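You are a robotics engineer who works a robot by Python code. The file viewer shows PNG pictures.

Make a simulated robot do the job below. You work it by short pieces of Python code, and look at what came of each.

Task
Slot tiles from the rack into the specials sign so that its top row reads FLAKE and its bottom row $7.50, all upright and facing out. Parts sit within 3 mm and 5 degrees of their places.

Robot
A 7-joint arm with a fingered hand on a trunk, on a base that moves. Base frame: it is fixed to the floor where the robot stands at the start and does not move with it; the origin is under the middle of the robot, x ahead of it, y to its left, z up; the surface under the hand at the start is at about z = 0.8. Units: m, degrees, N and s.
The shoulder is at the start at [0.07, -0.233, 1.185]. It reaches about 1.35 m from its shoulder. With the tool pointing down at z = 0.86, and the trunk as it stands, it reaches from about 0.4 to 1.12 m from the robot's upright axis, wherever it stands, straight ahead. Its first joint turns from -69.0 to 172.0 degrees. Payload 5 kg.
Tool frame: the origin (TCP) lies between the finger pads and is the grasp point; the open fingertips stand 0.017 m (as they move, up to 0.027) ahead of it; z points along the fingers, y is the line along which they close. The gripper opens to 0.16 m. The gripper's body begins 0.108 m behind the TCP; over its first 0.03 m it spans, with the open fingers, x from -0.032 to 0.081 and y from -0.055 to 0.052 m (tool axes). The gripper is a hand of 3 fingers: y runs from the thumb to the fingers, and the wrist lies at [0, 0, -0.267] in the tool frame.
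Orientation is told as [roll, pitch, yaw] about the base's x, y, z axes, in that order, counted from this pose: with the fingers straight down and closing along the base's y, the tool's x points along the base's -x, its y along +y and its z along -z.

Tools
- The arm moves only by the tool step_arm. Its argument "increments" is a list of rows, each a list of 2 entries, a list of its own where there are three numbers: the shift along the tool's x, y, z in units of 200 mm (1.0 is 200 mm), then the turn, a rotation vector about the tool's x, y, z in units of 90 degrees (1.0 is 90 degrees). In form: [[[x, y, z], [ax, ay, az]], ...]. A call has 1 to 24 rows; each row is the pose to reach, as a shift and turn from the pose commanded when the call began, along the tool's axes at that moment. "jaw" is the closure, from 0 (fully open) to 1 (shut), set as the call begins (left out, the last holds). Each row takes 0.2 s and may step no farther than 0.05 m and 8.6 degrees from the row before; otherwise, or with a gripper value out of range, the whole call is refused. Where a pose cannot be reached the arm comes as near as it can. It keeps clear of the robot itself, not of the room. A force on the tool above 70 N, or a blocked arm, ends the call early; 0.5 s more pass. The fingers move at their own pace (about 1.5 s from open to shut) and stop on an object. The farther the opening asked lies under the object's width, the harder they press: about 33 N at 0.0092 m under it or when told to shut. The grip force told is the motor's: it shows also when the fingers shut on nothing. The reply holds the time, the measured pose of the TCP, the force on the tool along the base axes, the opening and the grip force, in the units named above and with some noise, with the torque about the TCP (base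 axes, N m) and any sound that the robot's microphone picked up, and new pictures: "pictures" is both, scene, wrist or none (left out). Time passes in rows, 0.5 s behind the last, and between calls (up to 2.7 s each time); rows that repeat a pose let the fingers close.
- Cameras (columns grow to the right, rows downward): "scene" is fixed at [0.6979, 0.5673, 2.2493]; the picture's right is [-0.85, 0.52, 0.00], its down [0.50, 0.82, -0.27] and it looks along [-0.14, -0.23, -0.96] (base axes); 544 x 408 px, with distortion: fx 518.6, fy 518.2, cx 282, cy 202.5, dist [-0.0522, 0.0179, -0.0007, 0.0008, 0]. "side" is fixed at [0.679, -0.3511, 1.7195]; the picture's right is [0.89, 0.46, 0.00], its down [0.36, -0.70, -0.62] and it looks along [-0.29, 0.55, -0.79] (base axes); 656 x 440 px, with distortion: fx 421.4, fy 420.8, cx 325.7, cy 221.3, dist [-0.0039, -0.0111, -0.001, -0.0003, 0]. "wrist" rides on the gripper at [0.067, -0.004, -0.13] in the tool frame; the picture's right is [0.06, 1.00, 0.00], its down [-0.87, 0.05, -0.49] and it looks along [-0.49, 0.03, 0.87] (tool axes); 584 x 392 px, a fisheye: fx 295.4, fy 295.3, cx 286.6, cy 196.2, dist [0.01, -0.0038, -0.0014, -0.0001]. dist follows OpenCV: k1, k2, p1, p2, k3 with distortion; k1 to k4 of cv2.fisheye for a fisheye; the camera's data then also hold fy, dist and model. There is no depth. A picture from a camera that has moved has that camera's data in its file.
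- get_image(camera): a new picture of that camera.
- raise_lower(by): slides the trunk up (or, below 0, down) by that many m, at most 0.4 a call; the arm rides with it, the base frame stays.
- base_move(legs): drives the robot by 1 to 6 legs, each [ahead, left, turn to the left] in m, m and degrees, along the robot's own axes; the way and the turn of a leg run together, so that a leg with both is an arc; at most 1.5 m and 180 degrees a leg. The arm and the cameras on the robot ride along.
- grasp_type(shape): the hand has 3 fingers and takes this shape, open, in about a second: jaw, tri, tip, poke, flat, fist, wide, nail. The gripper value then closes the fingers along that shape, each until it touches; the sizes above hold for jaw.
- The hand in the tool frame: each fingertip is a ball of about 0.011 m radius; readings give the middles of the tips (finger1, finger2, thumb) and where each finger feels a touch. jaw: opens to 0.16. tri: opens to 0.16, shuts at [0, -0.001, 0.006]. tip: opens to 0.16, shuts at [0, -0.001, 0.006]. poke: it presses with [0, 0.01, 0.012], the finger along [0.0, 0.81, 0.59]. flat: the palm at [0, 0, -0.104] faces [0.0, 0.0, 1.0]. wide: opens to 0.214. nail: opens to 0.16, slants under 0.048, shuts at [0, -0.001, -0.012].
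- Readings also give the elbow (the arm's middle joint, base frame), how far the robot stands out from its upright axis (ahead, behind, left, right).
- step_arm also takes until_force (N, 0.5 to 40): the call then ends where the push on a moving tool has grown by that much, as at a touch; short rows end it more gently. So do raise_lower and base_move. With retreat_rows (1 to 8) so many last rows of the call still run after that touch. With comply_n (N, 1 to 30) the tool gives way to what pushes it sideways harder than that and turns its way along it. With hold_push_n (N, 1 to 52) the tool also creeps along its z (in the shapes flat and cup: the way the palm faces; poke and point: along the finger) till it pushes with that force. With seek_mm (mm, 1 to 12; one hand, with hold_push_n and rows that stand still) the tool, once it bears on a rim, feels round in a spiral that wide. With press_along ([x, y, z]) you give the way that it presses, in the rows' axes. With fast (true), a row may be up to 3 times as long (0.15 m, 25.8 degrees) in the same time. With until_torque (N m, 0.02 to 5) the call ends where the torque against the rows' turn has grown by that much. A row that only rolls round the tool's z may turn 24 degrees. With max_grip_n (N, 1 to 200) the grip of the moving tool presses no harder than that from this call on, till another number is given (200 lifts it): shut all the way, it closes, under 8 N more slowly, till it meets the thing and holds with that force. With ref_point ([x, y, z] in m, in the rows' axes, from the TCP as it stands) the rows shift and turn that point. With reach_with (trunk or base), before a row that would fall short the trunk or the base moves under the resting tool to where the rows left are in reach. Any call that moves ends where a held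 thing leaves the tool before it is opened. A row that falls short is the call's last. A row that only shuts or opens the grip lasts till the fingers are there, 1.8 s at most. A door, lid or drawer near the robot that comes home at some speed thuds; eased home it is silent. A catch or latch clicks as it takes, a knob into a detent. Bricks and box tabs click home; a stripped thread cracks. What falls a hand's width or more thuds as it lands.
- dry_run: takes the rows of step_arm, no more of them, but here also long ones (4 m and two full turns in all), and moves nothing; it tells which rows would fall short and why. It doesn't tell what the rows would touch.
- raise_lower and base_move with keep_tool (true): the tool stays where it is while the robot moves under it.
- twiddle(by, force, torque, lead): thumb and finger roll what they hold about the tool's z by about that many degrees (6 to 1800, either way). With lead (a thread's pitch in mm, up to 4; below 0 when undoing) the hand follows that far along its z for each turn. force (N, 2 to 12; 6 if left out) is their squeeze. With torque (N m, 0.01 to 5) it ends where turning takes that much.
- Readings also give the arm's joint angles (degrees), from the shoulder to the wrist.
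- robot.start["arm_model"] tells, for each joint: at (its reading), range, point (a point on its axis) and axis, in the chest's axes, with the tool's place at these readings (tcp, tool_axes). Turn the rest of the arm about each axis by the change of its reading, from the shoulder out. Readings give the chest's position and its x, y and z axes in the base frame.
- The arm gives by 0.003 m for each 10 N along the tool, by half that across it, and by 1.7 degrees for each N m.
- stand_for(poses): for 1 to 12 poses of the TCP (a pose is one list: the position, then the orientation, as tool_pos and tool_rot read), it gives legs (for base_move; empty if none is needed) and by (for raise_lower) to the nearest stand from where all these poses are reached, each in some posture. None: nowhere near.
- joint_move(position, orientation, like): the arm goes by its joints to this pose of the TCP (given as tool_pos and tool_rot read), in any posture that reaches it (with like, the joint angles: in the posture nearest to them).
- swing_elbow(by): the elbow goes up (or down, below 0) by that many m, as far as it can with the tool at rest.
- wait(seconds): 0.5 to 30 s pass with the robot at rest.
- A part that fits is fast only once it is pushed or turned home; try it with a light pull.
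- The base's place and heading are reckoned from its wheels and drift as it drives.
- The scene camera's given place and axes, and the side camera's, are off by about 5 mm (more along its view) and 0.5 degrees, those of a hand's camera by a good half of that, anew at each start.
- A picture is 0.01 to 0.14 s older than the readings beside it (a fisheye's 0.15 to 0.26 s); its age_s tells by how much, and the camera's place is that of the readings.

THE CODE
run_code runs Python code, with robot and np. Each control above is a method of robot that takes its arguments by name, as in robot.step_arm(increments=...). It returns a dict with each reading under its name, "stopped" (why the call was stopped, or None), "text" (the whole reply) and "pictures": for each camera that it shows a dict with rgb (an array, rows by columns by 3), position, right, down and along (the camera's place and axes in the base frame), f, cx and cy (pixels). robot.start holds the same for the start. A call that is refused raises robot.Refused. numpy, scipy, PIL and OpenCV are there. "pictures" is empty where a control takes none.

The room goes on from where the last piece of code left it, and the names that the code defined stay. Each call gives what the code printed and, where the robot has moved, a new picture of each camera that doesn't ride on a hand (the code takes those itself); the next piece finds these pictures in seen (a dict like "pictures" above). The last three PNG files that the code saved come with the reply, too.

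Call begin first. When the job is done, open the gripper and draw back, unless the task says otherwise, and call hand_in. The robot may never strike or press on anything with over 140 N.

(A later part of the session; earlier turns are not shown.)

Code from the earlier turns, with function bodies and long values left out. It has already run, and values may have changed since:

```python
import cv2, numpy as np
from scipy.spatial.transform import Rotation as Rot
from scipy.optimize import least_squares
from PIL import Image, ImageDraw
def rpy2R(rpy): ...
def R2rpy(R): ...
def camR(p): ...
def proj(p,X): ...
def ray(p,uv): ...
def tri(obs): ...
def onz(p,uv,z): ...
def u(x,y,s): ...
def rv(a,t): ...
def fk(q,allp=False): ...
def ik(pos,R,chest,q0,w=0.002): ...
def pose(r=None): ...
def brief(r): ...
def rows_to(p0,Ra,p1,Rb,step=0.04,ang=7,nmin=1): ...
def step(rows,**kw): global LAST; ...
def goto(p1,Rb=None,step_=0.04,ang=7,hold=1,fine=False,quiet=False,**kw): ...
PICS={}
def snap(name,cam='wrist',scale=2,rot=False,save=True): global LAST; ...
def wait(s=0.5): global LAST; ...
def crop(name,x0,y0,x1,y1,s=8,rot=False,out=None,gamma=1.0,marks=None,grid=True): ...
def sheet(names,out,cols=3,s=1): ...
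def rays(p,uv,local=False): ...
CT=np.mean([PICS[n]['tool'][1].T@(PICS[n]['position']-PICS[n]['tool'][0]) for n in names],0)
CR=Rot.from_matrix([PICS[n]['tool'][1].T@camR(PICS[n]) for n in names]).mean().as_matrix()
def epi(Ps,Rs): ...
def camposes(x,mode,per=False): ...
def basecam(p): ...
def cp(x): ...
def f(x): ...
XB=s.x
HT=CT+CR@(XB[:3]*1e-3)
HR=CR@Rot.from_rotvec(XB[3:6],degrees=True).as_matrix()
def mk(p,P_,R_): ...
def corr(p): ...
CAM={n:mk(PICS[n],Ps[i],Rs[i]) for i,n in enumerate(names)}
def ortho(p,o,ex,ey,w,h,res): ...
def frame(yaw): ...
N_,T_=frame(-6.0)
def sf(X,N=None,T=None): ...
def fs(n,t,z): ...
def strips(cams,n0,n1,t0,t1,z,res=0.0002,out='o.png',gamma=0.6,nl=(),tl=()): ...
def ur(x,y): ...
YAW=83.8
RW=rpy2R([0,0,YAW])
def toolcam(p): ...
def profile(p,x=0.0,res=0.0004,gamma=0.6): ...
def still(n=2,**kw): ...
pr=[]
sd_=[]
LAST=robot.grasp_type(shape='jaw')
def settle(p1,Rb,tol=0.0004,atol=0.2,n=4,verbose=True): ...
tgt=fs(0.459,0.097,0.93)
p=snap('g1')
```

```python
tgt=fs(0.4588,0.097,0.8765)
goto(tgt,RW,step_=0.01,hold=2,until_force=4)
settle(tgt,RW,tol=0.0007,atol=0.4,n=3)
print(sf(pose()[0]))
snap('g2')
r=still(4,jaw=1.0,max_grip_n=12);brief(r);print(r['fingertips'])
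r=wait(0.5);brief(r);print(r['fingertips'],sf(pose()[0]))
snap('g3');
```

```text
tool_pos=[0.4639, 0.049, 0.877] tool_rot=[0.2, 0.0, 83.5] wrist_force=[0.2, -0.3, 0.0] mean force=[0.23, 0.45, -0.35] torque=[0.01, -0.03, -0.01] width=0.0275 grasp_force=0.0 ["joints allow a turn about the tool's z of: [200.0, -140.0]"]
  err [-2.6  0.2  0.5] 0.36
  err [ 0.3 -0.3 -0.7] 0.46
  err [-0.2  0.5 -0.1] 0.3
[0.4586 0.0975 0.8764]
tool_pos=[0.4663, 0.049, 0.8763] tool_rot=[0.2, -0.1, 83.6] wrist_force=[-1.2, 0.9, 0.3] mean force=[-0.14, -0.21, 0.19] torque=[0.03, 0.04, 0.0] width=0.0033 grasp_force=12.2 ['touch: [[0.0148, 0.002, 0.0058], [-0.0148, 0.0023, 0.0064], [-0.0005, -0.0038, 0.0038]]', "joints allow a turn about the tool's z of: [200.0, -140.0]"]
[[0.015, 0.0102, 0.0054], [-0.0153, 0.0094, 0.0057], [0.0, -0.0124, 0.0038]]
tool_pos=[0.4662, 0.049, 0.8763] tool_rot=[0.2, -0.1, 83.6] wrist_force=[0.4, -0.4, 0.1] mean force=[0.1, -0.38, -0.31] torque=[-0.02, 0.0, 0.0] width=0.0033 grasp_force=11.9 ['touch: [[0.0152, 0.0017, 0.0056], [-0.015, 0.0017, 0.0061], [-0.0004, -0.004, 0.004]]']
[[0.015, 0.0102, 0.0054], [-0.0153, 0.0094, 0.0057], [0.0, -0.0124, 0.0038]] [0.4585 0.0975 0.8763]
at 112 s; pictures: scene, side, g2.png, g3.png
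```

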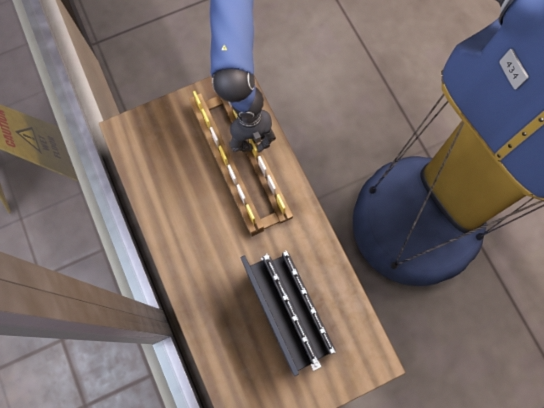

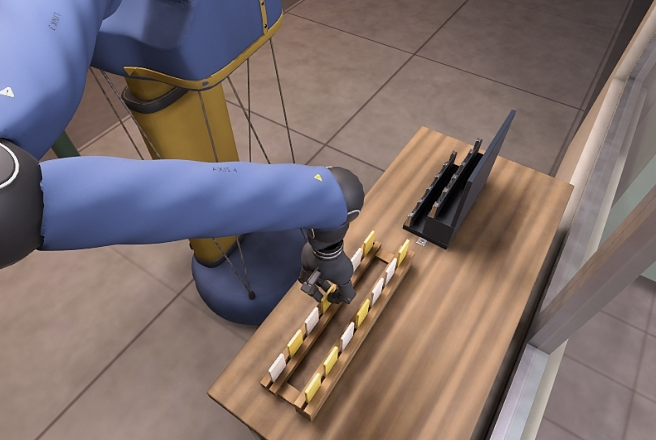

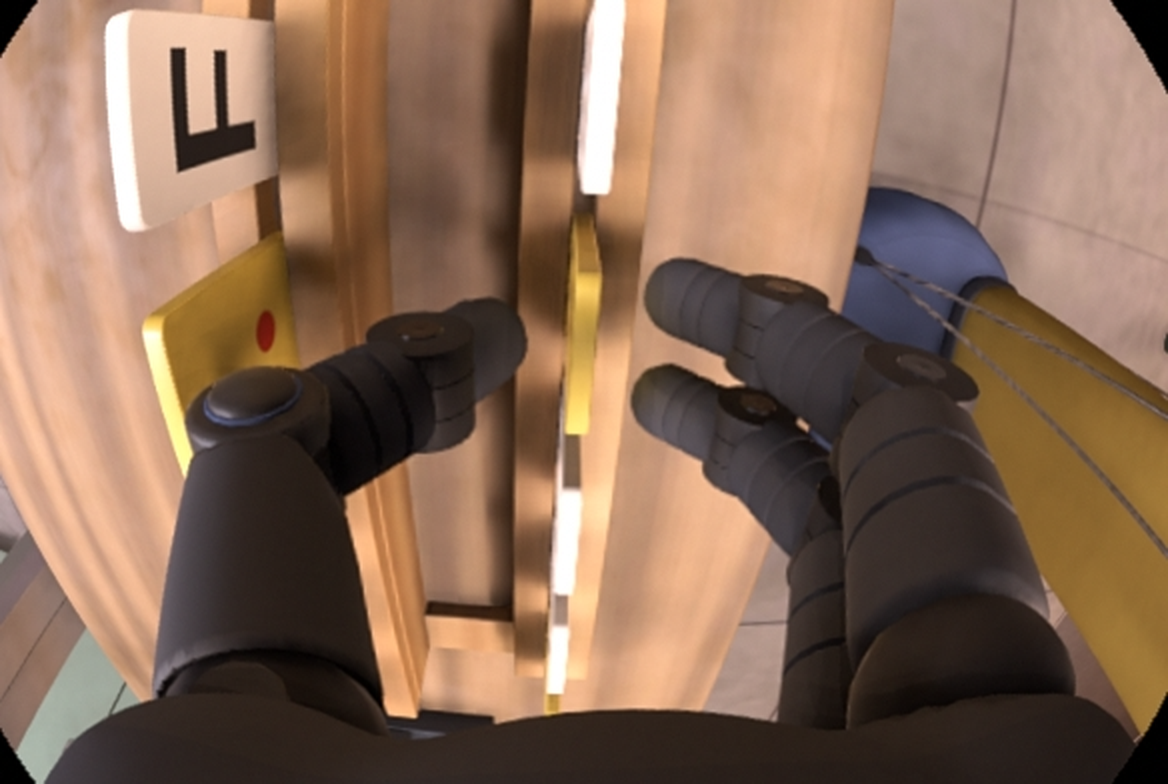

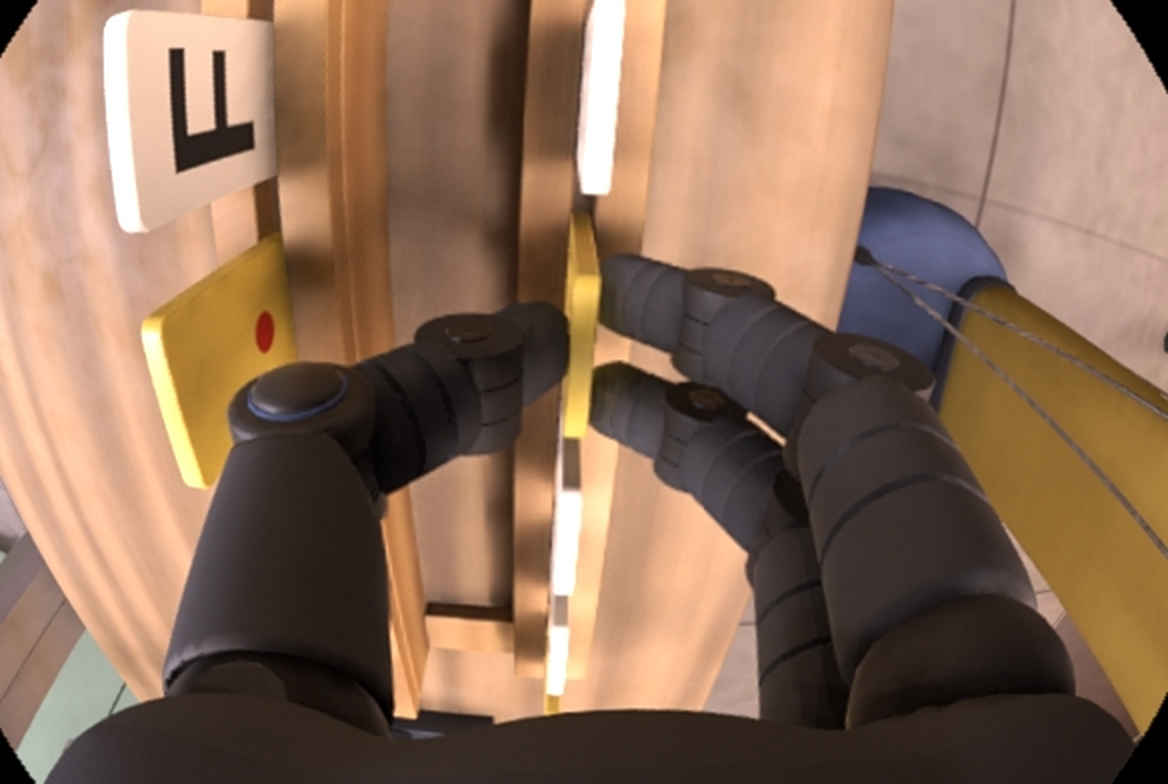

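```python
p0,Ra=pose()
r=goto(p0+[0,0,0.03],Ra,step_=0.005,hold=1,until_force=8);print(sf(pose()[0]))
r=goto(p0+[0,0,0.12],Ra,step_=0.02,hold=3);print(sf(pose()[0]))
wait();print(LAST['fingertips'],LAST['text'])
snap('g4');q=snap('g4s',cam='side',save=False)
def tilebox(y0=-0.001,x0=0,ztop=-0.0035,H=0.066,tilt=0,W=0.042):
    Rm=Rot.from_euler('x',tilt,degrees=True).as_matrix();c=np.array([x0,y0,0.005])
    return lambda a,b,d: c+Rm@np.array([a*W/2,b*0.003,ztop-0.005+d*H])
def boxlines(cam,B):
    L=[]
    for a in(-1,1):
        for b in(-1,1): L.append(proj(cam,[B(a,b,d) for d in np.linspace(0,1,5)]))
    for d in(0,1):
        L.append(proj(cam,[B(-1,-1,d),B(0,-1,d),B(1,-1,d),B(1,1,d),B(0,1,d),B(-1,1,d),B(-1,-1,d)]))
    return [[tuple(q) for q in l] for l in L]
a=crop('g4',255,85,330,230,7,marks=boxlines(toolcam(PICS['g4']),tilebox()));b=crop('g4',255,85,330,230,7)
Image.fromarray(np.hstack([a,b])).save('c1.png')
crop(q,270,190,400,330,7,out='c2.png');
```

```text
tool_pos=[0.4674, 0.0502, 0.9066] tool_rot=[0.2, -0.1, 83.6] wrist_force=[0.2, -0.1, -0.8] torque=[0.05, 0.05, 0.03] width=0.0034 grasp_force=12.0 ['touch: [[0.0146, 0.0014, 0.0067], [-0.0146, 0.0016, 0.0058], [0.0002, -0.0039, 0.004]]', "joints allow a turn about the tool's z of: [200.0, -150.0]"]
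[0.4596 0.0988 0.9066]
tool_pos=[0.4664, 0.0483, 0.9956] tool_rot=[0.2, -0.1, 83.6] wrist_force=[0.2, 0.7, -0.2] mean force=[-0.83, 0.34, -0.33] torque=[0.02, -0.02, -0.02] width=0.0034 grasp_force=11.6 ['touch: [[0.0149, 0.0025, 0.0061], [-0.0146, 0.0022, 0.0063], [-0.0002, -0.0038, 0.0034]]', "joints allow a turn about the tool's z of: [190.0, -150.0]"]
[0.4588 0.0968 0.9956]
[[0.015, 0.0102, 0.0054], [-0.0153, 0.0094, 0.0057], [0.0, -0.0124, 0.0038]] time_s: 116.2
tool_pos: [0.4665, 0.0483, 0.9955]
tool_rot: [0.2, -0.1, 83.6]
wrist_force: [0.8, 0.4, -0.1]
mean force: [-0.26, 0.07, -0.11]
torque: [0.02, -0.01, 0.01]
width: 0.0034
grasp_force: 12.2
shape: jaw
fingertips: [[0.015, 0.0102, 0.0054], [-0.0153, 0.0094, 0.0057], [0.0, -0.0124, 0.0038]]
touch: [[0.0145, 0.0028, 0.0058], [-0.015, 0.0015, 0.0064], [0.0008, -0.0042, 0.0043]]
joint angles: [98.6, 63.3, -117.4, 125.9, -71.6, -8.2, -22.5]
elbow: [0.2631, -0.3015, 1.4931]
trunk travel left (down, up): [-0.86, 0.08]
robot x, y, heading: [-0.0945, 0.419, 1.0]
stands out: [0.64, 0.28, 0.28, 0.816]
chest position: [-0.0933, 0.4126, 1.4706]
chest axes: [[0.9999, 0.0114, -0.0017], [-0.0114, 0.9999, 0.0025], [0.0017, -0.0025, 1.0]]
at 116 s; pictures: scene, side, g4.png, c1.png, c2.png
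```

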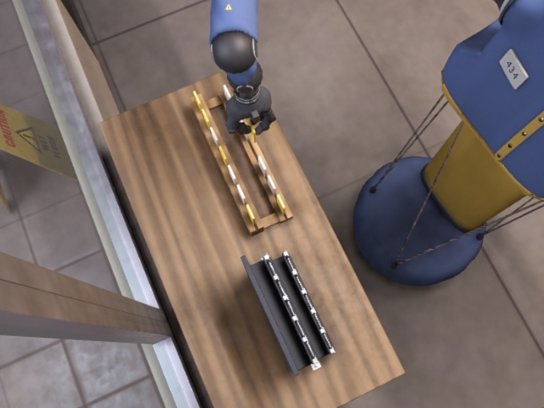

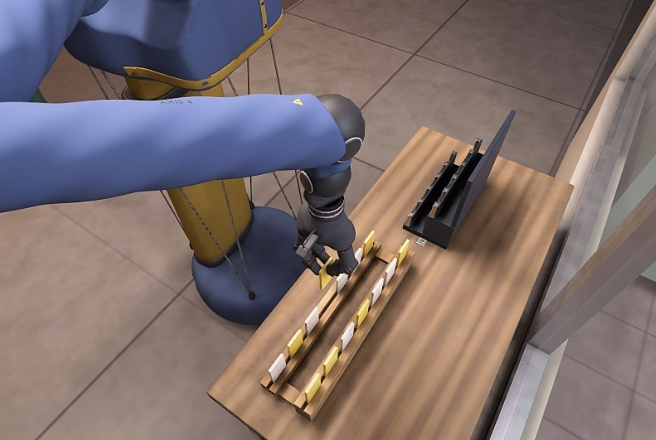

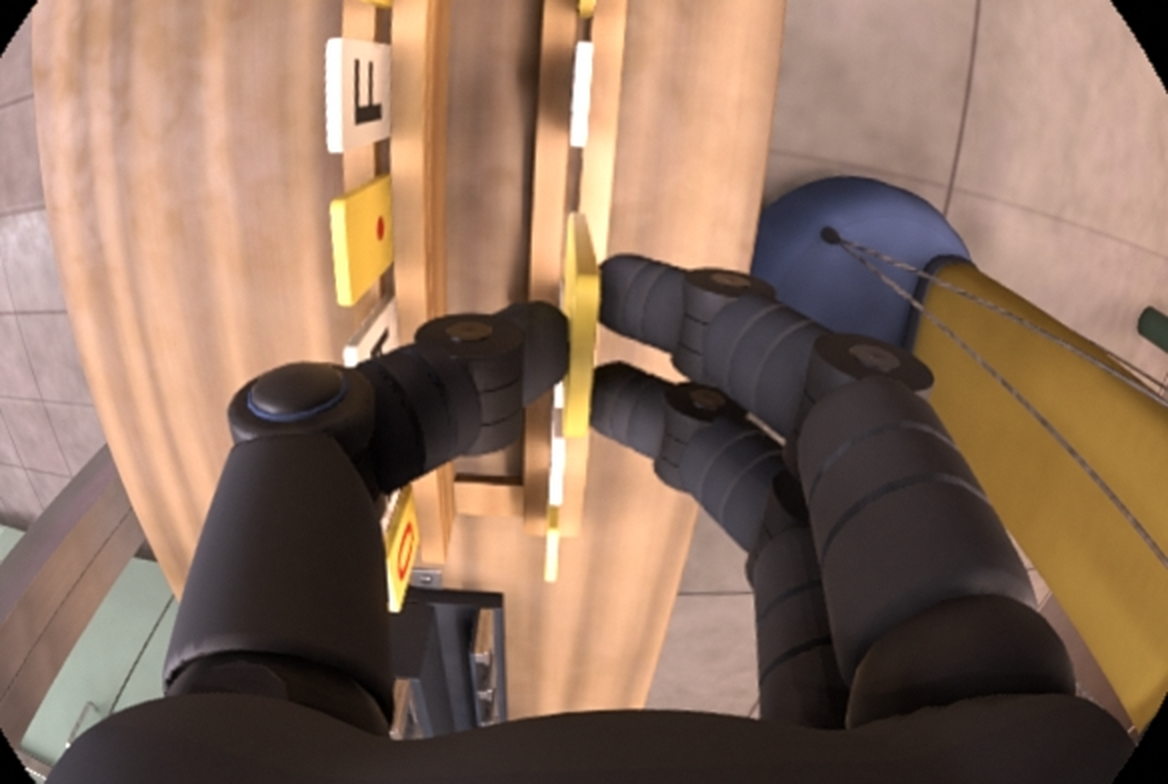

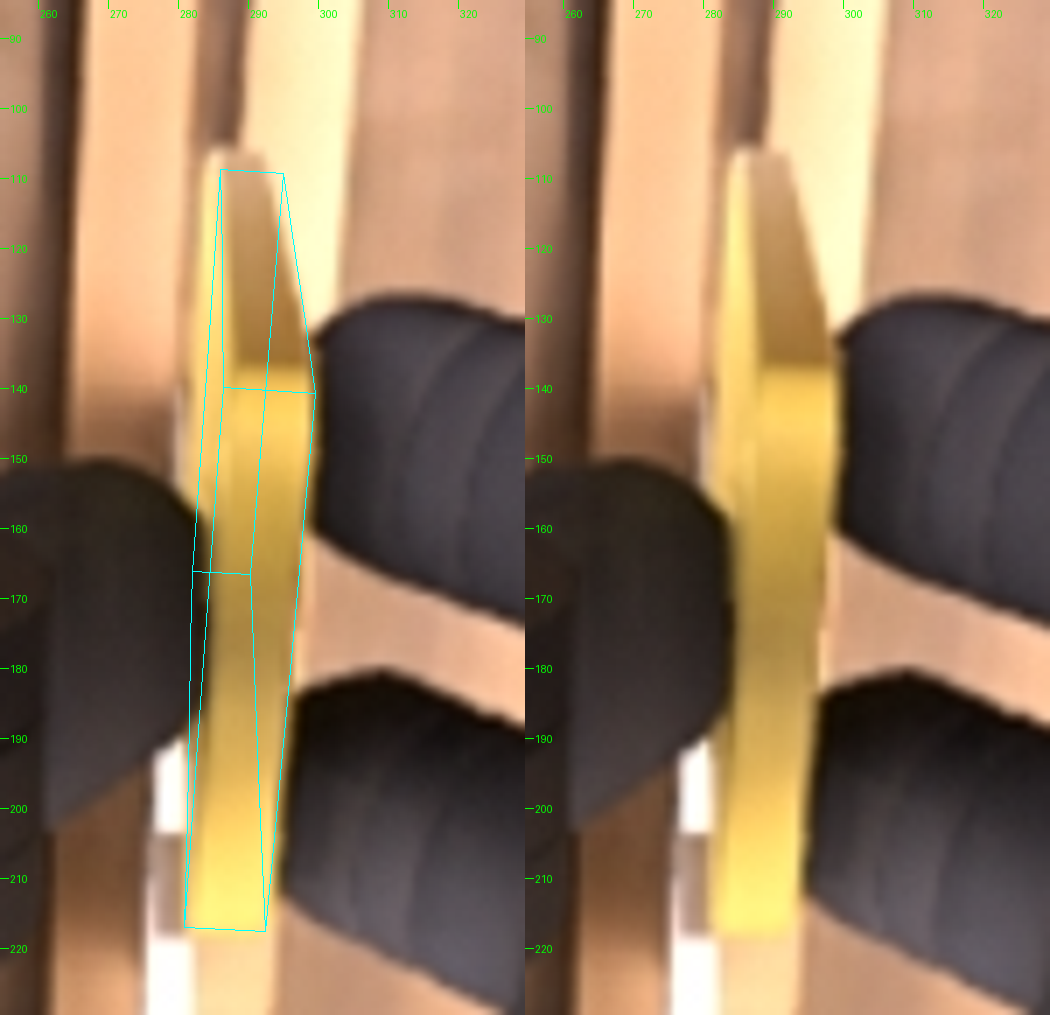

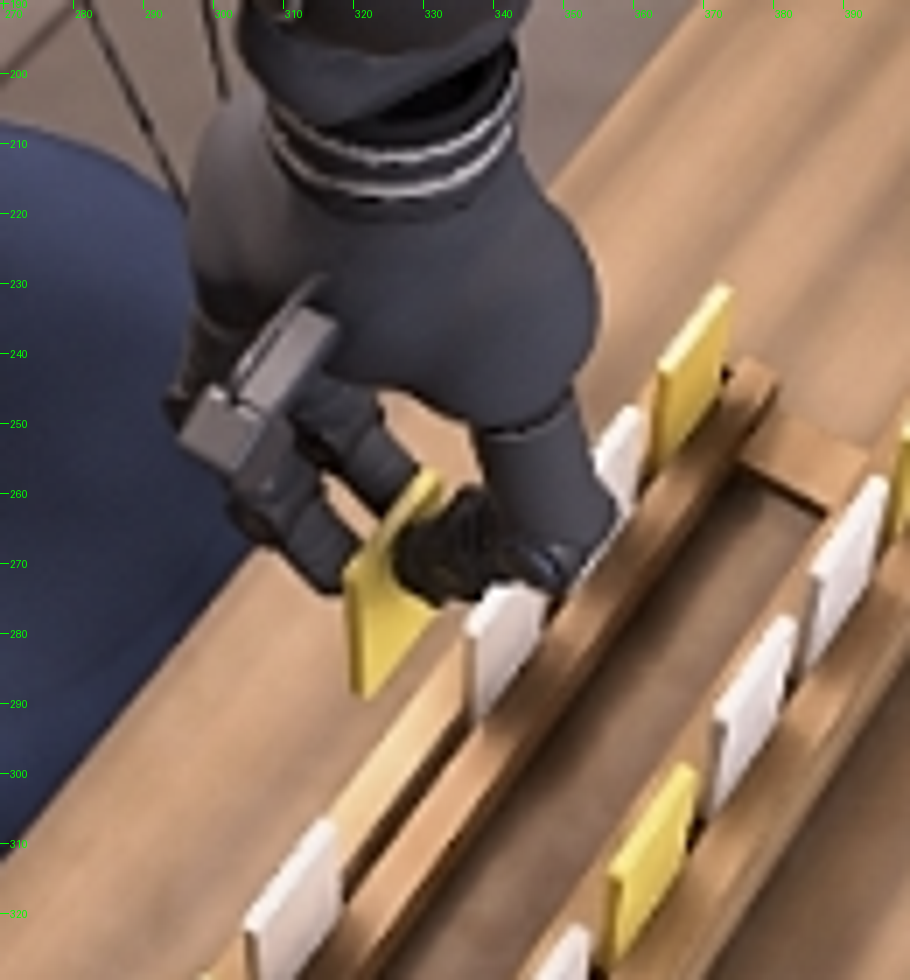

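```python
def Rtilt(phi): return Rot.from_rotvec(-np.radians(phi)*frame(-6.2)[1]).as_matrix()@RW
print(sf(Rtilt(7)[:,2]))
goto(fs(0.49,0.35,1.02),RW,hold=0,quiet=True)
goto(fs(0.503,0.641,0.99),Rtilt(6),hold=3);print(sf(pose()[0]),LAST['joint angles'])
def rel(d,n=1,hold=2,**kw):
    # d in sign frame (n,t,z)
    p0,Ra=pose();dd=Ra.T@fs(*d)
    rows=[[(dd*k/n/0.2).tolist(),[0,0,0]] for k in range(1,n+1)]
    r=step(rows+[rows[-1]]*hold,**kw);return sf(pose()[0]-p0)*1000
for d in [(0,0,-.005),(0,0,-.005),(0,0,-.005),(0.001,0,-.002),(0.001,0,-.002),(-0.001,0,-.002),(-0.001,0,-.002),(0,0.001,-.002),(0,-0.001,-.002),(0,0,0),(0,0,0),(0,0,.002),(0,0,.002),(0,0,-.002),(0,0,-.002)]:
    print(np.array(d)*1000,rel(d).round(1),LAST['tool_rot'],LAST['joint angles'])
print(sf(pose()[0]))
p=snap('i1');CAM['i1']=corr(p)
```

```text
[ 0.1219 -0.0004 -0.9925]
tool_pos=[0.5679, 0.5898, 0.992] tool_rot=[-5.9, -0.1, 84.2] wrist_force=[-0.2, 0.3, 0.2] mean force=[0.0, 0.15, -0.39] torque=[0.01, 0.0, 0.02] width=0.0028 grasp_force=11.8 ['touch: [[0.0152, 0.0021, 0.0064], [-0.0146, 0.002, 0.0047], [-0.0004, -0.0045, 0.0052]]', "joints allow a turn about the tool's z of: [160.0, -200.0]"]
[0.5031 0.6459 0.992 ] [93.7, 3.5, -109.3, 99.5, -71.9, -5.4, 12.0]
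[ 0.  0. -5.] [ 0.6 -0.8 -4.4] [-5.9, -0.1, 84.2] [93.3, 3.5, -109.5, 99.2, -71.6, -5.7, 11.6]
[ 0.  0. -5.] [-1.  -1.  -5.4] [-5.9, -0.1, 84.2] [92.7, 3.3, -110.4, 98.8, -70.8, -6.3, 11.5]
[ 0.  0. -5.] [ 0.4  0.6 -6.4] [-5.9, -0.1, 84.2] [92.3, 3.3, -110.6, 98.5, -70.6, -6.7, 11.3]
[ 1.  0. -2.] [ 0.7 -0.7 -2.2] [-5.9, -0.1, 84.2] [92.2, 3.3, -110.7, 98.4, -70.5, -6.8, 11.1]
[ 1.  0. -2.] [ 0.5 -0.4 -2.7] [-5.9, -0.1, 84.2] [92.0, 3.2, -110.8, 98.1, -70.4, -6.9, 11.0]
[-1.  0. -2.] [-0.   0.3 -1.6] [-5.9, -0.1, 84.2] [91.8, 3.2, -110.9, 98.0, -70.3, -7.0, 10.9]
[-1.  0. -2.] [ 0.1  1.3 -1.7] [-5.9, -0.1, 84.2] [91.7, 3.1, -110.9, 98.0, -70.3, -7.1, 10.9]
[ 0.  1. -2.] [-0.2 -0.3 -0.8] [-5.9, -0.1, 84.2] [91.6, 3.0, -111.0, 98.0, -70.2, -7.2, 10.9]
[ 0. -1. -2.] [-1.5  1.  -2.9] [-5.9, -0.1, 84.2] [91.4, 2.9, -111.1, 97.9, -70.1, -7.4, 10.9]
[0 0 0] [0.1 0.  0.1] [-5.9, -0.1, 84.2] [91.4, 3.0, -111.1, 97.9, -70.1, -7.4, 10.9]
[0 0 0] [ 0.1 -0.1  0. ] [-5.9, -0.1, 84.2] [91.4, 3.0, -111.1, 97.9, -70.1, -7.4, 10.9]
[0. 0. 2.] [-0.5 -0.4  1.3] [-5.9, -0.1, 84.2] [91.5, 3.0, -111.0, 98.0, -70.2, -7.3, 11.0]
[0. 0. 2.] [ 1.2 -1.   3.1] [-5.9, -0.1, 84.2] [91.6, 3.0, -110.9, 98.0, -70.3, -7.2, 11.0]
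[ 0.  0. -2.] [-0.8  0.  -3.5] [-5.9, -0.1, 84.2] [91.5, 3.0, -111.0, 97.8, -70.2, -7.3, 10.8]
[ 0.  0. -2.] [-0.5 -0.1 -2. ] [-5.9, -0.1, 84.2] [91.3, 3.1, -111.1, 97.9, -70.1, -7.4, 10.8]
[0.5024 0.6444 0.9629]
at 131 s; pictures: scene, side, i1.png
```

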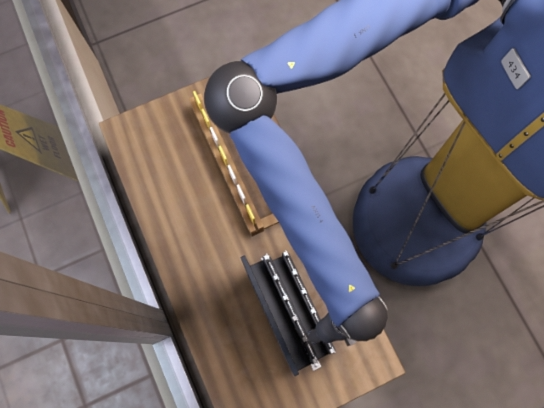

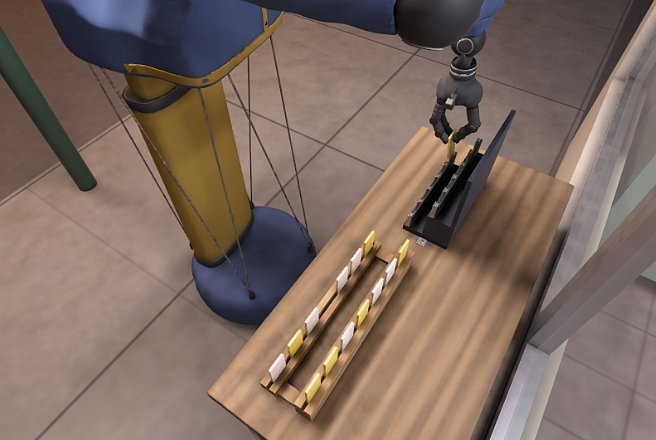

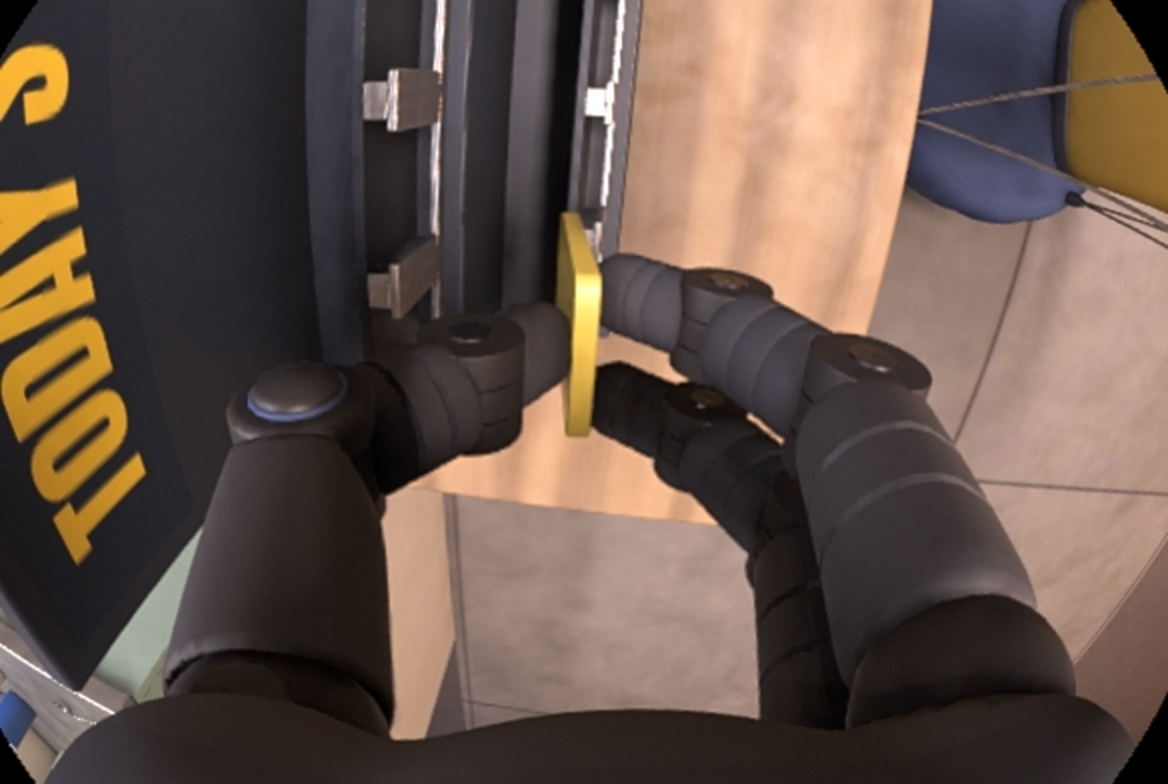

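```python
seq=[(0,0,0),(0,0,.002),(0,0,.002),(0,0,-.002),(0,0,-.002),(0.001,0,-.002),(-0.001,0,-.002),(0,0.001,0),(0,-0.001,0),(-0.001,0,0),(0.001,0,0),(0,0,-.002),(0,0,-.002)]
L=[];c=np.zeros(3)
for d in seq:
    rel(d,hold=3);c=c+d
    p=snap('tmp',save=False);L.append((c.copy(),sf(pose()[0]),sf(p['position']),p,LAST['joint angles']))
ref=L[0][3];rc=corr(ref)
g0=cv2.cvtColor(ref['rgb'],cv2.COLOR_RGB2GRAY)
m=np.zeros_like(g0);m[10:290,0:60]=1
k1=cv2.goodFeaturesToTrack(g0,60,0.05,5,mask=m)[:,0]
X1=[rc['position']+v*(0.612-rc['position']@N_)/(v@N_) for v in rays(rc,k1)]
m=np.zeros_like(g0);m[25:70,175:203]=1;m[125:160,178:200]=1
k2=cv2.goodFeaturesToTrack(g0,8,0.05,4,mask=m)[:,0];X2=[onz(rc,q,0.939) for q in k2]
m=np.zeros_like(g0);m[40:62,290:306]=1
k3=cv2.goodFeaturesToTrack(g0,4,0.05,3,mask=m)[:,0];X3=[onz(rc,q,0.864) for q in k3]
K=np.vstack([k1,k2,k3]).astype(np.float32);XX=np.array(X1+X2+X3)
out=[]
for c,tp,cp_,p,ja in L:
    g=cv2.cvtColor(p['rgb'],cv2.COLOR_RGB2GRAY)
    init=proj(mk(rc,rc['position']+fs(*c),camR(rc)),XX).astype(np.float32)
    k,st,_=cv2.calcOpticalFlowPyrLK(g0,g,K,init,winSize=(11,11),maxLevel=1,flags=cv2.OPTFLOW_USE_INITIAL_FLOW)
    s=least_squares(lambda x:(proj(mk(rc,rc['position']+fs(*(x*1e-3)),camR(rc)),XX)-k).ravel(),c*1000,loss='cauchy',f_scale=0.3)
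    out.append(np.r_[s.x-c*1000,(tp-L[0][1]-c)*1000,(cp_-L[0][2]-c)*1000])
    print(out[-1].round(2),np.median(np.abs(s.fun)).round(2))
print(np.std(out,0))
Image.fromarray(np.hstack([crop(q,270,95,310,150,8) for q in (PICS['g3'],PICS['g4'],PICS['i1'],L[-1][3])])).save('c1.png')
```

```text
[-0.  0.  0.  0.  0.  0.  0.  0.  0.] 0.0
[-0.29  0.59  0.58 -0.19 -2.03 -1.2   1.69  1.18  0.9 ] 0.31
[-0.04  0.28 -0.04 -0.28 -2.14 -2.2   1.35  0.54  0.9 ] 0.13
[ 0.29  0.41  0.13 -0.54 -1.56 -0.4   1.46  0.46  1.3 ] 0.34
[ 0.46  0.28  0.52  1.86 -0.51 -0.7   1.58 -1.64  1.3 ] 0.28
[-0.15  0.4   0.79 -1.03 -0.71 -0.2   1.24  0.74 -0.4 ] 0.49
[ 0.06  0.7   0.12 -1.25 -1.54 -1.4   1.96  0.51  1.4 ] 0.35
[-0.18  0.88  0.5  -0.26 -1.43 -1.4  -0.21  0.08 -0.1 ] 0.21
[ 0.52  0.39 -0.19 -0.1  -1.92 -1.5   1.19 -0.78 -0.7 ] 0.16
[ 0.32 -0.07 -0.8   0.06 -1.61 -2.1   0.83 -0.32 -1.  ] 0.29
[-0.29 -0.   -0.12 -0.37 -1.25 -0.9   0.25  0.53 -0.3 ] 0.33
[-0.79  0.22  0.01 -0.79 -1.09 -2.1   0.8   0.99 -0.6 ] 0.24
[-0.67  0.33 -0.03 -0.91 -1.91 -1.9   0.64 -0.34  0.1 ] 0.47
[0.3842 0.266  0.3962 0.7363 0.614  0.7172 0.6437 0.7442 0.8075]
at 143 s; pictures: scene, side, c1.png
```

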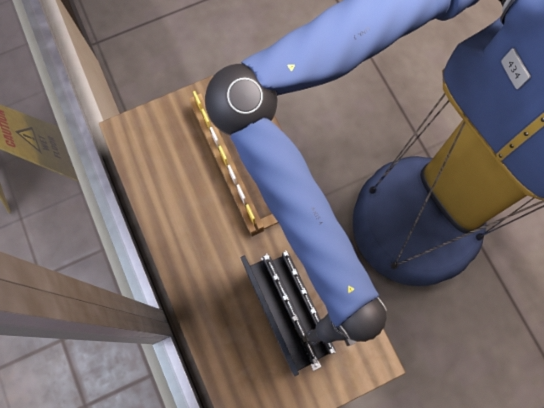

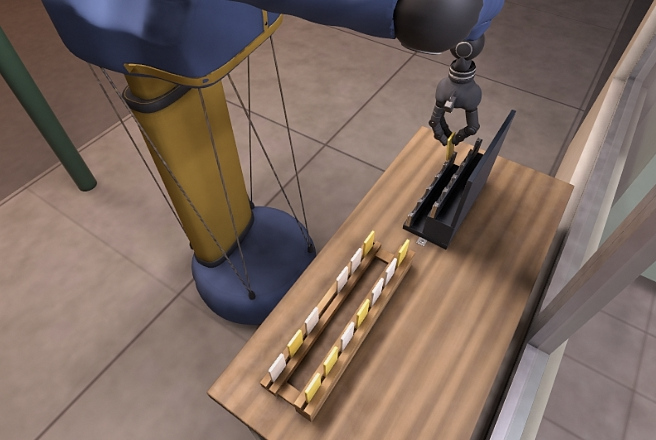

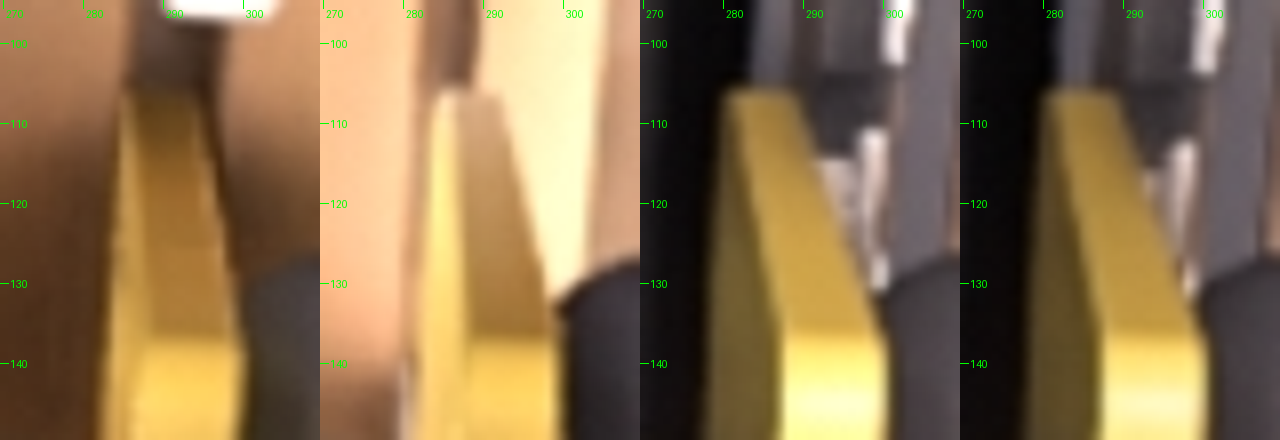

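```python
class E: pass
E.p=fs(*(np.mean([l[1]-l[0] for l in L],0)+L[-1][0]));E.v=0.25**2
def upd(meas,sig=0.7):
    k=E.v/(E.v+sig**2);E.p=E.p+k*(meas-E.p);E.v*=1-k
def est(): return sf(E.p)*1000
def mv(p1,Rb=None,step_=0.03,ang=6,hold=2,say=False,**kw):
    """filtered move; p1 in base frame"""
    p1=np.array(p1,float);Ra=pose()[1]
    rows=rows_to(E.p,Ra,p1,Ra if Rb is None else Rb,step_,ang)
    if len(rows)+hold>24:
        mid=(E.p+p1)/2;Rm=None if Rb is None else Rot.from_matrix([Ra,Rb]).mean().as_matrix()
        r=mv(mid,Rm,step_,ang,0,**kw)
        if r['stopped']: return r
        return mv(p1,Rb,step_,ang,hold,say,**kw)
    d=np.linalg.norm(p1-E.p)*1000;a=0 if Rb is None else np.degrees(Rot.from_matrix(Ra.T@Rb).magnitude())
    r=step(rows+[rows[-1]]*hold,**kw)
    if r['stopped'] or 'out of reach' in r['text']:
        E.p=pose()[0];E.v=0.7**2
        if not r['stopped']: print('SHORT',r['text'])
    else:
        E.p=p1;E.v+=0.1**2+(0.012*d)**2+(0.03*a)**2;upd(pose()[0])
    if say or r['stopped']: print('est',est().round(1),end=' ');brief(r)
    return r
def look(name,save=False,use=True):
    p=snap(name,save=save);Rt=pose()[1]
    if use: upd(p['position']-Rt@CT)
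    Rc=Rot.from_matrix([camR(p),Rt@CR]).mean().as_matrix()@Rot.from_rotvec(XB[3:6],degrees=True).as_matrix()
    q=mk(p,E.p+Rt@HT,Rc);q['tool']=(E.p.copy(),Rt);CAM[name]=q;return q
print(est())
mv(fs(0.5005,0.641,0.945),say=True);look('i2')
mv(fs(0.5005,0.641,0.937),say=True);look('i3')
for k in range(3):
    z=E.p[2]
    r=mv(fs(0.5005,0.641,z-0.008),step_=0.0005,hold=2,until_force=2,say=True)
    if r['stopped']: break
brief(wait());look('i4',save=True,use=False);print(est(),sf(pose()[0]),sf(PICS['i4']['position']-pose()[1]@CT))
```

```text
[502.858  644.4708 955.1692]
est [500.5 641.  945. ] tool_pos=[0.5645, 0.5849, 0.9451] tool_rot=[-5.9, -0.1, 84.2] wrist_force=[0.1, -0.8, -0.2] mean force=[0.34, 0.27, -0.63] torque=[0.0, -0.02, -0.02] width=0.0031 grasp_force=11.9 ['touch: [[0.0148, 0.0023, 0.0046], [-0.015, 0.0015, 0.005], [-0.0009, -0.0036, 0.0045]]', "joints allow a turn about the tool's z of: [160.0, -200.0]"]
est [500.6 641.  937.1] tool_pos=[0.5651, 0.5848, 0.9374] tool_rot=[-5.9, -0.1, 84.2] wrist_force=[0.1, 0.6, -0.3] mean force=[0.66, -0.25, -0.3] torque=[-0.03, 0.03, -0.01] width=0.0031 grasp_force=11.7 ['touch: [[0.015, 0.0018, 0.0038], [-0.0149, 0.0024, 0.0048], [-0.0003, -0.0033, 0.0048]]', "joints allow a turn about the tool's z of: [160.0, -200.0]"]
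est [500.6 640.8 929. ] tool_pos=[0.5652, 0.584, 0.9285] tool_rot=[-5.9, -0.1, 84.2] wrist_force=[-0.6, 0.3, 0.8] mean force=[-0.25, -0.2, 0.66] torque=[-0.04, -0.01, -0.03] width=0.0034 grasp_force=12.0 ['touch: [[0.0147, 0.0018, 0.0045], [-0.0153, 0.0018, 0.0051], [-0.0001, -0.0048, 0.0056]]', "joints allow a turn about the tool's z of: [160.0, -200.0]"]
est [501.3 639.8 928.6] tool_pos=[0.5654, 0.5839, 0.9286] tool_rot=[-5.9, -0.1, 84.2] wrist_force=[-0.6, -0.3, 0.0] torque=[-0.01, 0.01, 0.02] width=0.0034 grasp_force=12.4 stopped=stopped in row 4: the force on the tool changed by as much as was asked; the commanded pose now lies on the row's line, as far along as the tool got ['touch: [[0.015, 0.0019, 0.0053], [-0.0155, 0.002, 0.0049], [-0.0007, -0.0043, 0.0048]]', "joints allow a turn about the tool's z of: [160.0, -200.0]", "stopped in row 4: the force on the tool changed by as much as was asked; the commanded pose now lies on the row's line, as far along as the tool got"]
tool_pos=[0.5654, 0.5839, 0.9286] tool_rot=[-5.9, -0.1, 84.2] wrist_force=[0.5, 0.1, 0.2] mean force=[0.08, 0.04, -0.04] torque=[0.03, 0.0, -0.03] width=0.0034 grasp_force=11.9 ['touch: [[0.0148, 0.0021, 0.0051], [-0.015, 0.0028, 0.0055], [-0.0004, -0.0035, 0.0055]]']
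[501.2685 639.8017 928.6   ] [0.5013 0.6398 0.9286] [0.5008 0.6401 0.9287]
at 150 s; pictures: scene, side, i4.png
```

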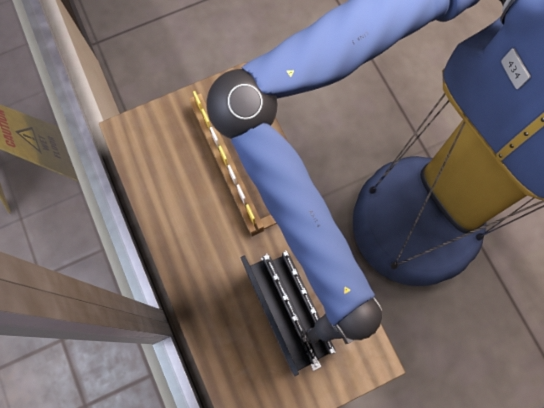

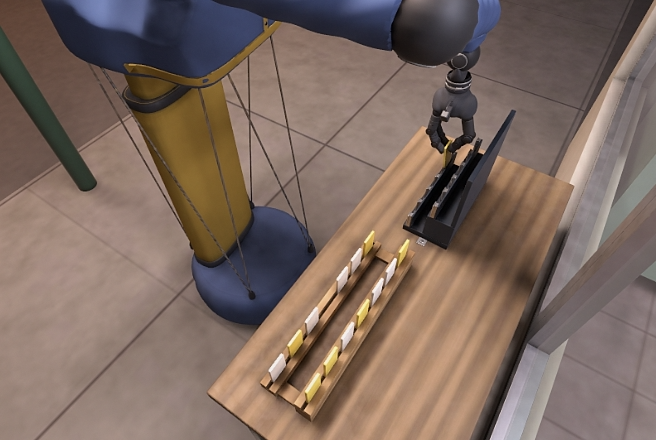

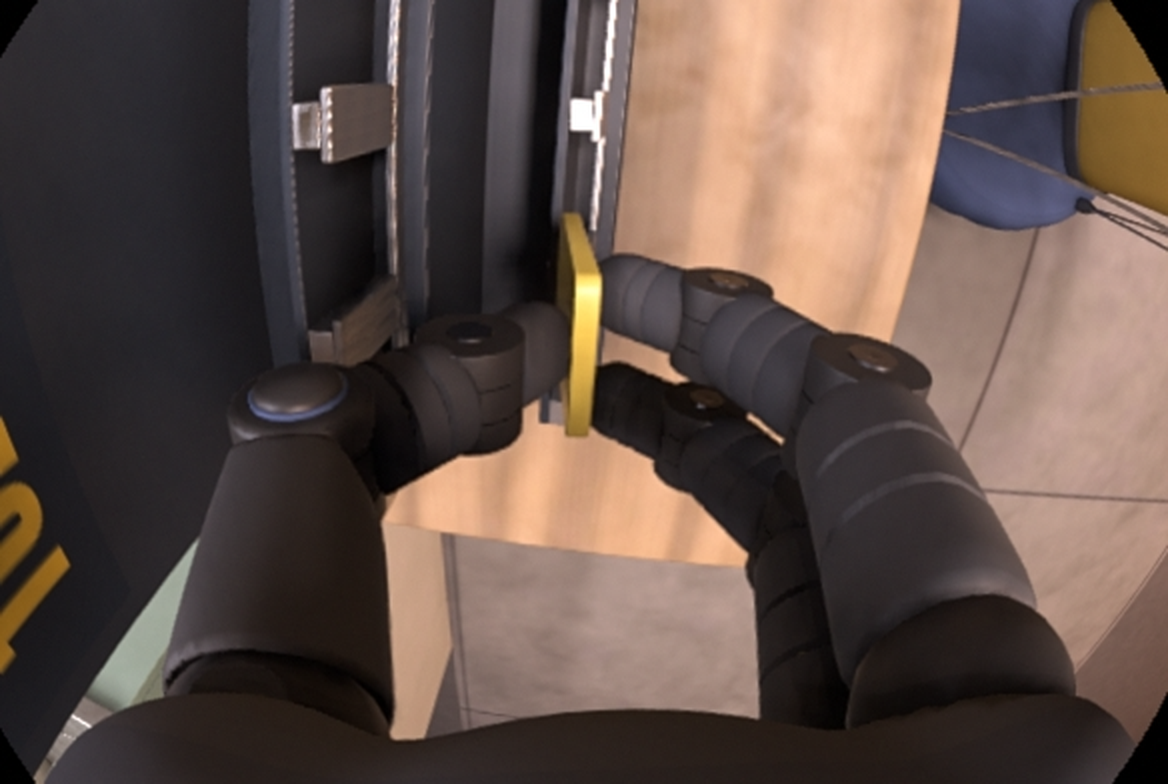

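```python
E.p=fs(0.5007,0.6406,0.9286);E.v=0.3**2
for k in range(5):
    r=mv(E.p-[0,0,0.0005],hold=4);print(est().round(1),r['mean force'],r['torque'])
    if r['mean force'][2]>1.5: break
mv(E.p+[0,0,0.004],hold=3,say=True)
look('i5')
strips(['i2','i3','i5'],0.497,0.525,0.56,0.71,0.864,res=0.0001,out='o2.png',gamma=1.0,nl=(0.5075,0.5158),tl=(0.5795,0.590))
```

```text
[500.3 640.6 928.3] [0.25, -0.25, 1.61] [-0.01, -0.05, 0.02]
est [500.2 640.5 932.2] tool_pos=[0.5636, 0.5845, 0.9314] tool_rot=[-5.9, -0.1, 84.2] wrist_force=[-0.2, 0.0, 0.3] mean force=[0.15, -0.05, -0.04] torque=[-0.01, 0.01, 0.0] width=0.0034 grasp_force=11.9 ['touch: [[0.0147, 0.0022, 0.0052], [-0.0155, 0.0021, 0.0052], [0.0002, -0.004, 0.0048]]', "joints allow a turn about the tool's z of: [160.0, -200.0]"]
at 153 s; pictures: scene, side, o2.png
```

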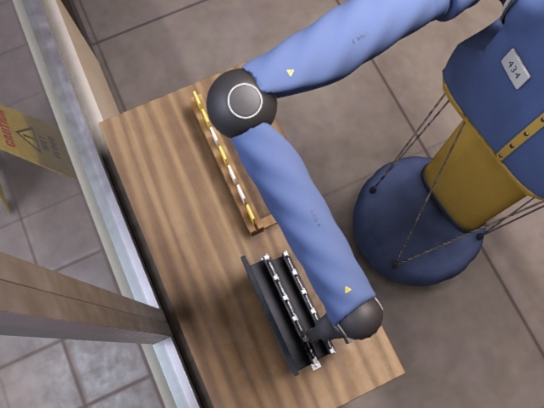

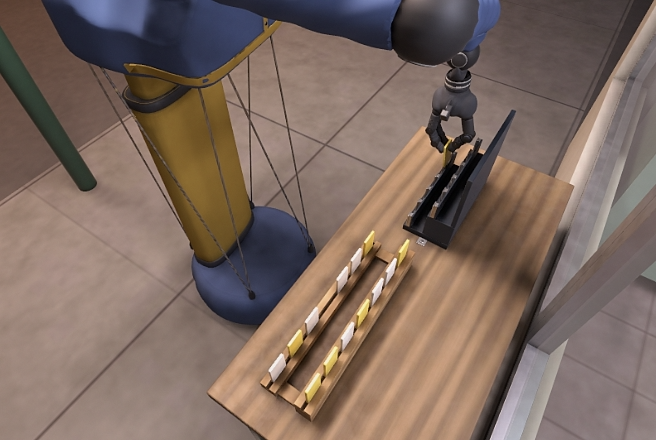

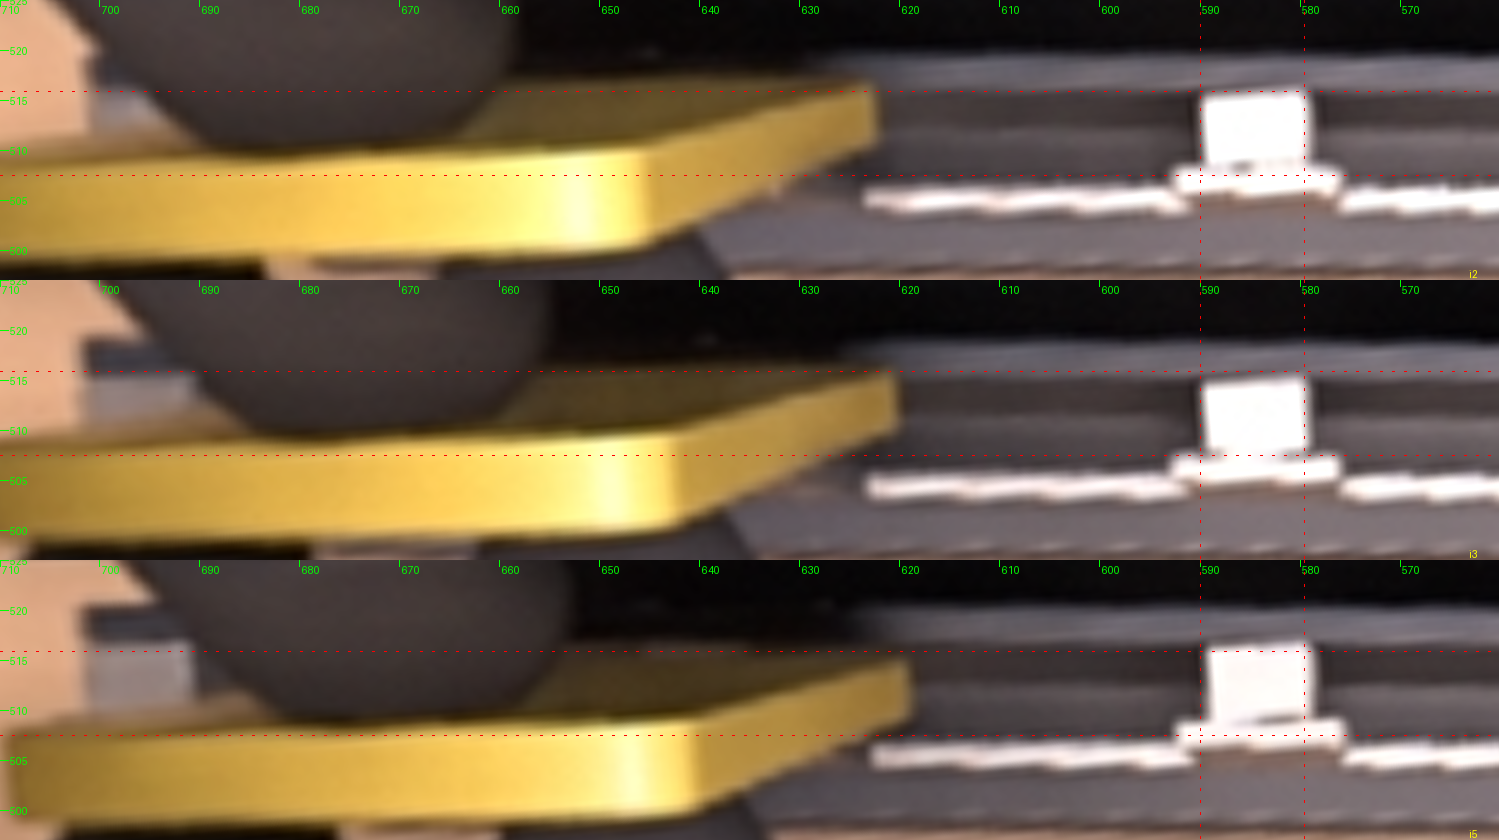

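```python
POST=0.4165+0.0561*np.arange(6)
def slot(row,i):   # i: 0 = leftmost; gives n,t,z of the pocket mouth centre
    t=(POST[5-i]+POST[4-i])/2
    n=(0.5113 if row=='b' else 0.5663)+(t-0.5)*0.003
    return np.array([n,t,0.864 if row=='b' else 0.939])
def lin(a): return (a/255.)**2.2
def tile_in_hand(p,zb=0.0651,show=False):
    # lower near edge of the held tile, from its outline; returns tool x of the near edge and y of its middle
    res=0.0001;tc=toolcam(p)
    a=ortho(tc,[0.030,-0.016,zb],[0,1,0],[-1,0,0],240,160,res).astype(float)
    return a
def hand_view(name,zb=0.0651):
    a=tile_in_hand(PICS[name],zb).astype(np.uint8)
    im=Image.fromarray(a).resize((720,480),Image.BICUBIC);d=ImageDraw.Draw(im)
    for y in range(-16,9,2): d.text(((y+16)*30-4,2),str(y),fill=(0,255,0));d.line([(y+16)*30,14,(y+16)*30,22],fill=(0,255,0))
    for x in range(14,31,2): d.text((2,(30-x)*30-5),str(x),fill=(0,255,0));d.line([16,(30-x)*30,24,(30-x)*30],fill=(0,255,0))
    return im
def tile_edge(name,zb=0.0651):
    a=tile_in_hand(PICS[name],zb);g=lin(a[...,0])*0.5+lin(a[...,1])*0.5
    g=g**(1/2.2)
    # y centre: look 1.5..3 mm inside the edge
    ys=np.arange(240)*0.1-16;xs=30-np.arange(160)*0.1
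    row=g[95:110].mean(0);gr=np.gradient(cv2.GaussianBlur(row[None],(0,0),2)[0])
    sc=gr[:-60]-gr[60:];j=int(np.argmax(sc));yc=ys[j+30]
    col=g[:,j+15:j+45].mean(1);gc=np.gradient(cv2.GaussianBlur(col[None],(0,0),2)[0]);i=int(np.argmax(gc[50:110]))+50
    return xs[i],yc
S=slot('b',0)
for n in['i2','i3','i5']: print(tile_edge(n))
Image.fromarray(np.hstack([hand_view('i3'),hand_view('i5')])).save('c1.png')
TB=np.array([0.0,-0.0047,0.0651])
def tcp_for(bottom_sf,R,tb=None): return fs(*bottom_sf)-R@(TB if tb is None else tb)
def bottom(): return sf(E.p+pose()[1]@TB)
Rc=Rtilt(5)
mv(tcp_for(S+[0,0,0.015],Rc),Rc,step_=0.01,hold=3,say=True);look('j1')
Rc=pose()[1]
mv(tcp_for(S+[0,0,0.004],Rc),step_=0.005,hold=4,say=True);look('j2');print(bottom(),S)
def pocket_view(names,row,i,out='o2.png',gamma=0.9):
    S=slot(row,i);tp=POST[4-i]
    strips(names,S[0]-0.012,S[0]+0.012,tp-0.03,tp+0.04,S[2],res=0.00005,out=out,gamma=gamma,nl=(S[0]-0.004,S[0]+0.004),tl=(tp-0.005,tp+0.005))
pocket_view(['j1','j2'],'b',0)
```

```text
(np.float64(22.3), np.float64(-4.299999999999999))
(np.float64(22.4), np.float64(-4.299999999999999))
(np.float64(20.7), np.float64(-0.09999999999999964))
est [501.5 669.4 943.8] tool_pos=[0.5688, 0.6141, 0.9446] tool_rot=[-5.3, 0.0, 83.9] wrist_force=[0.1, 0.3, -0.6] mean force=[-0.01, 0.01, -0.53] torque=[0.02, -0.02, 0.0] width=0.0034 grasp_force=12.1 ['touch: [[0.0143, 0.0025, 0.005], [-0.0144, 0.0023, 0.0055], [0.0005, -0.0036, 0.0052]]', "joints allow a turn about the tool's z of: [160.0, -200.0]"]
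est [501.  669.2 932.1] tool_pos=[0.568, 0.6139, 0.9309] tool_rot=[-5.3, 0.0, 83.9] wrist_force=[0.0, -0.9, -0.3] mean force=[0.03, 0.19, -0.25] torque=[0.02, 0.0, -0.01] width=0.0034 grasp_force=11.8 ['touch: [[0.0151, 0.0018, 0.0055], [-0.0143, 0.0028, 0.0047], [-0.0009, -0.0054, 0.0048]]', "joints allow a turn about the tool's z of: [160.0, -200.0]"]
[0.5117 0.6694 0.8676] [0.5118 0.6689 0.864 ]
at 156 s; pictures: scene, side, c1.png, o2.png
```

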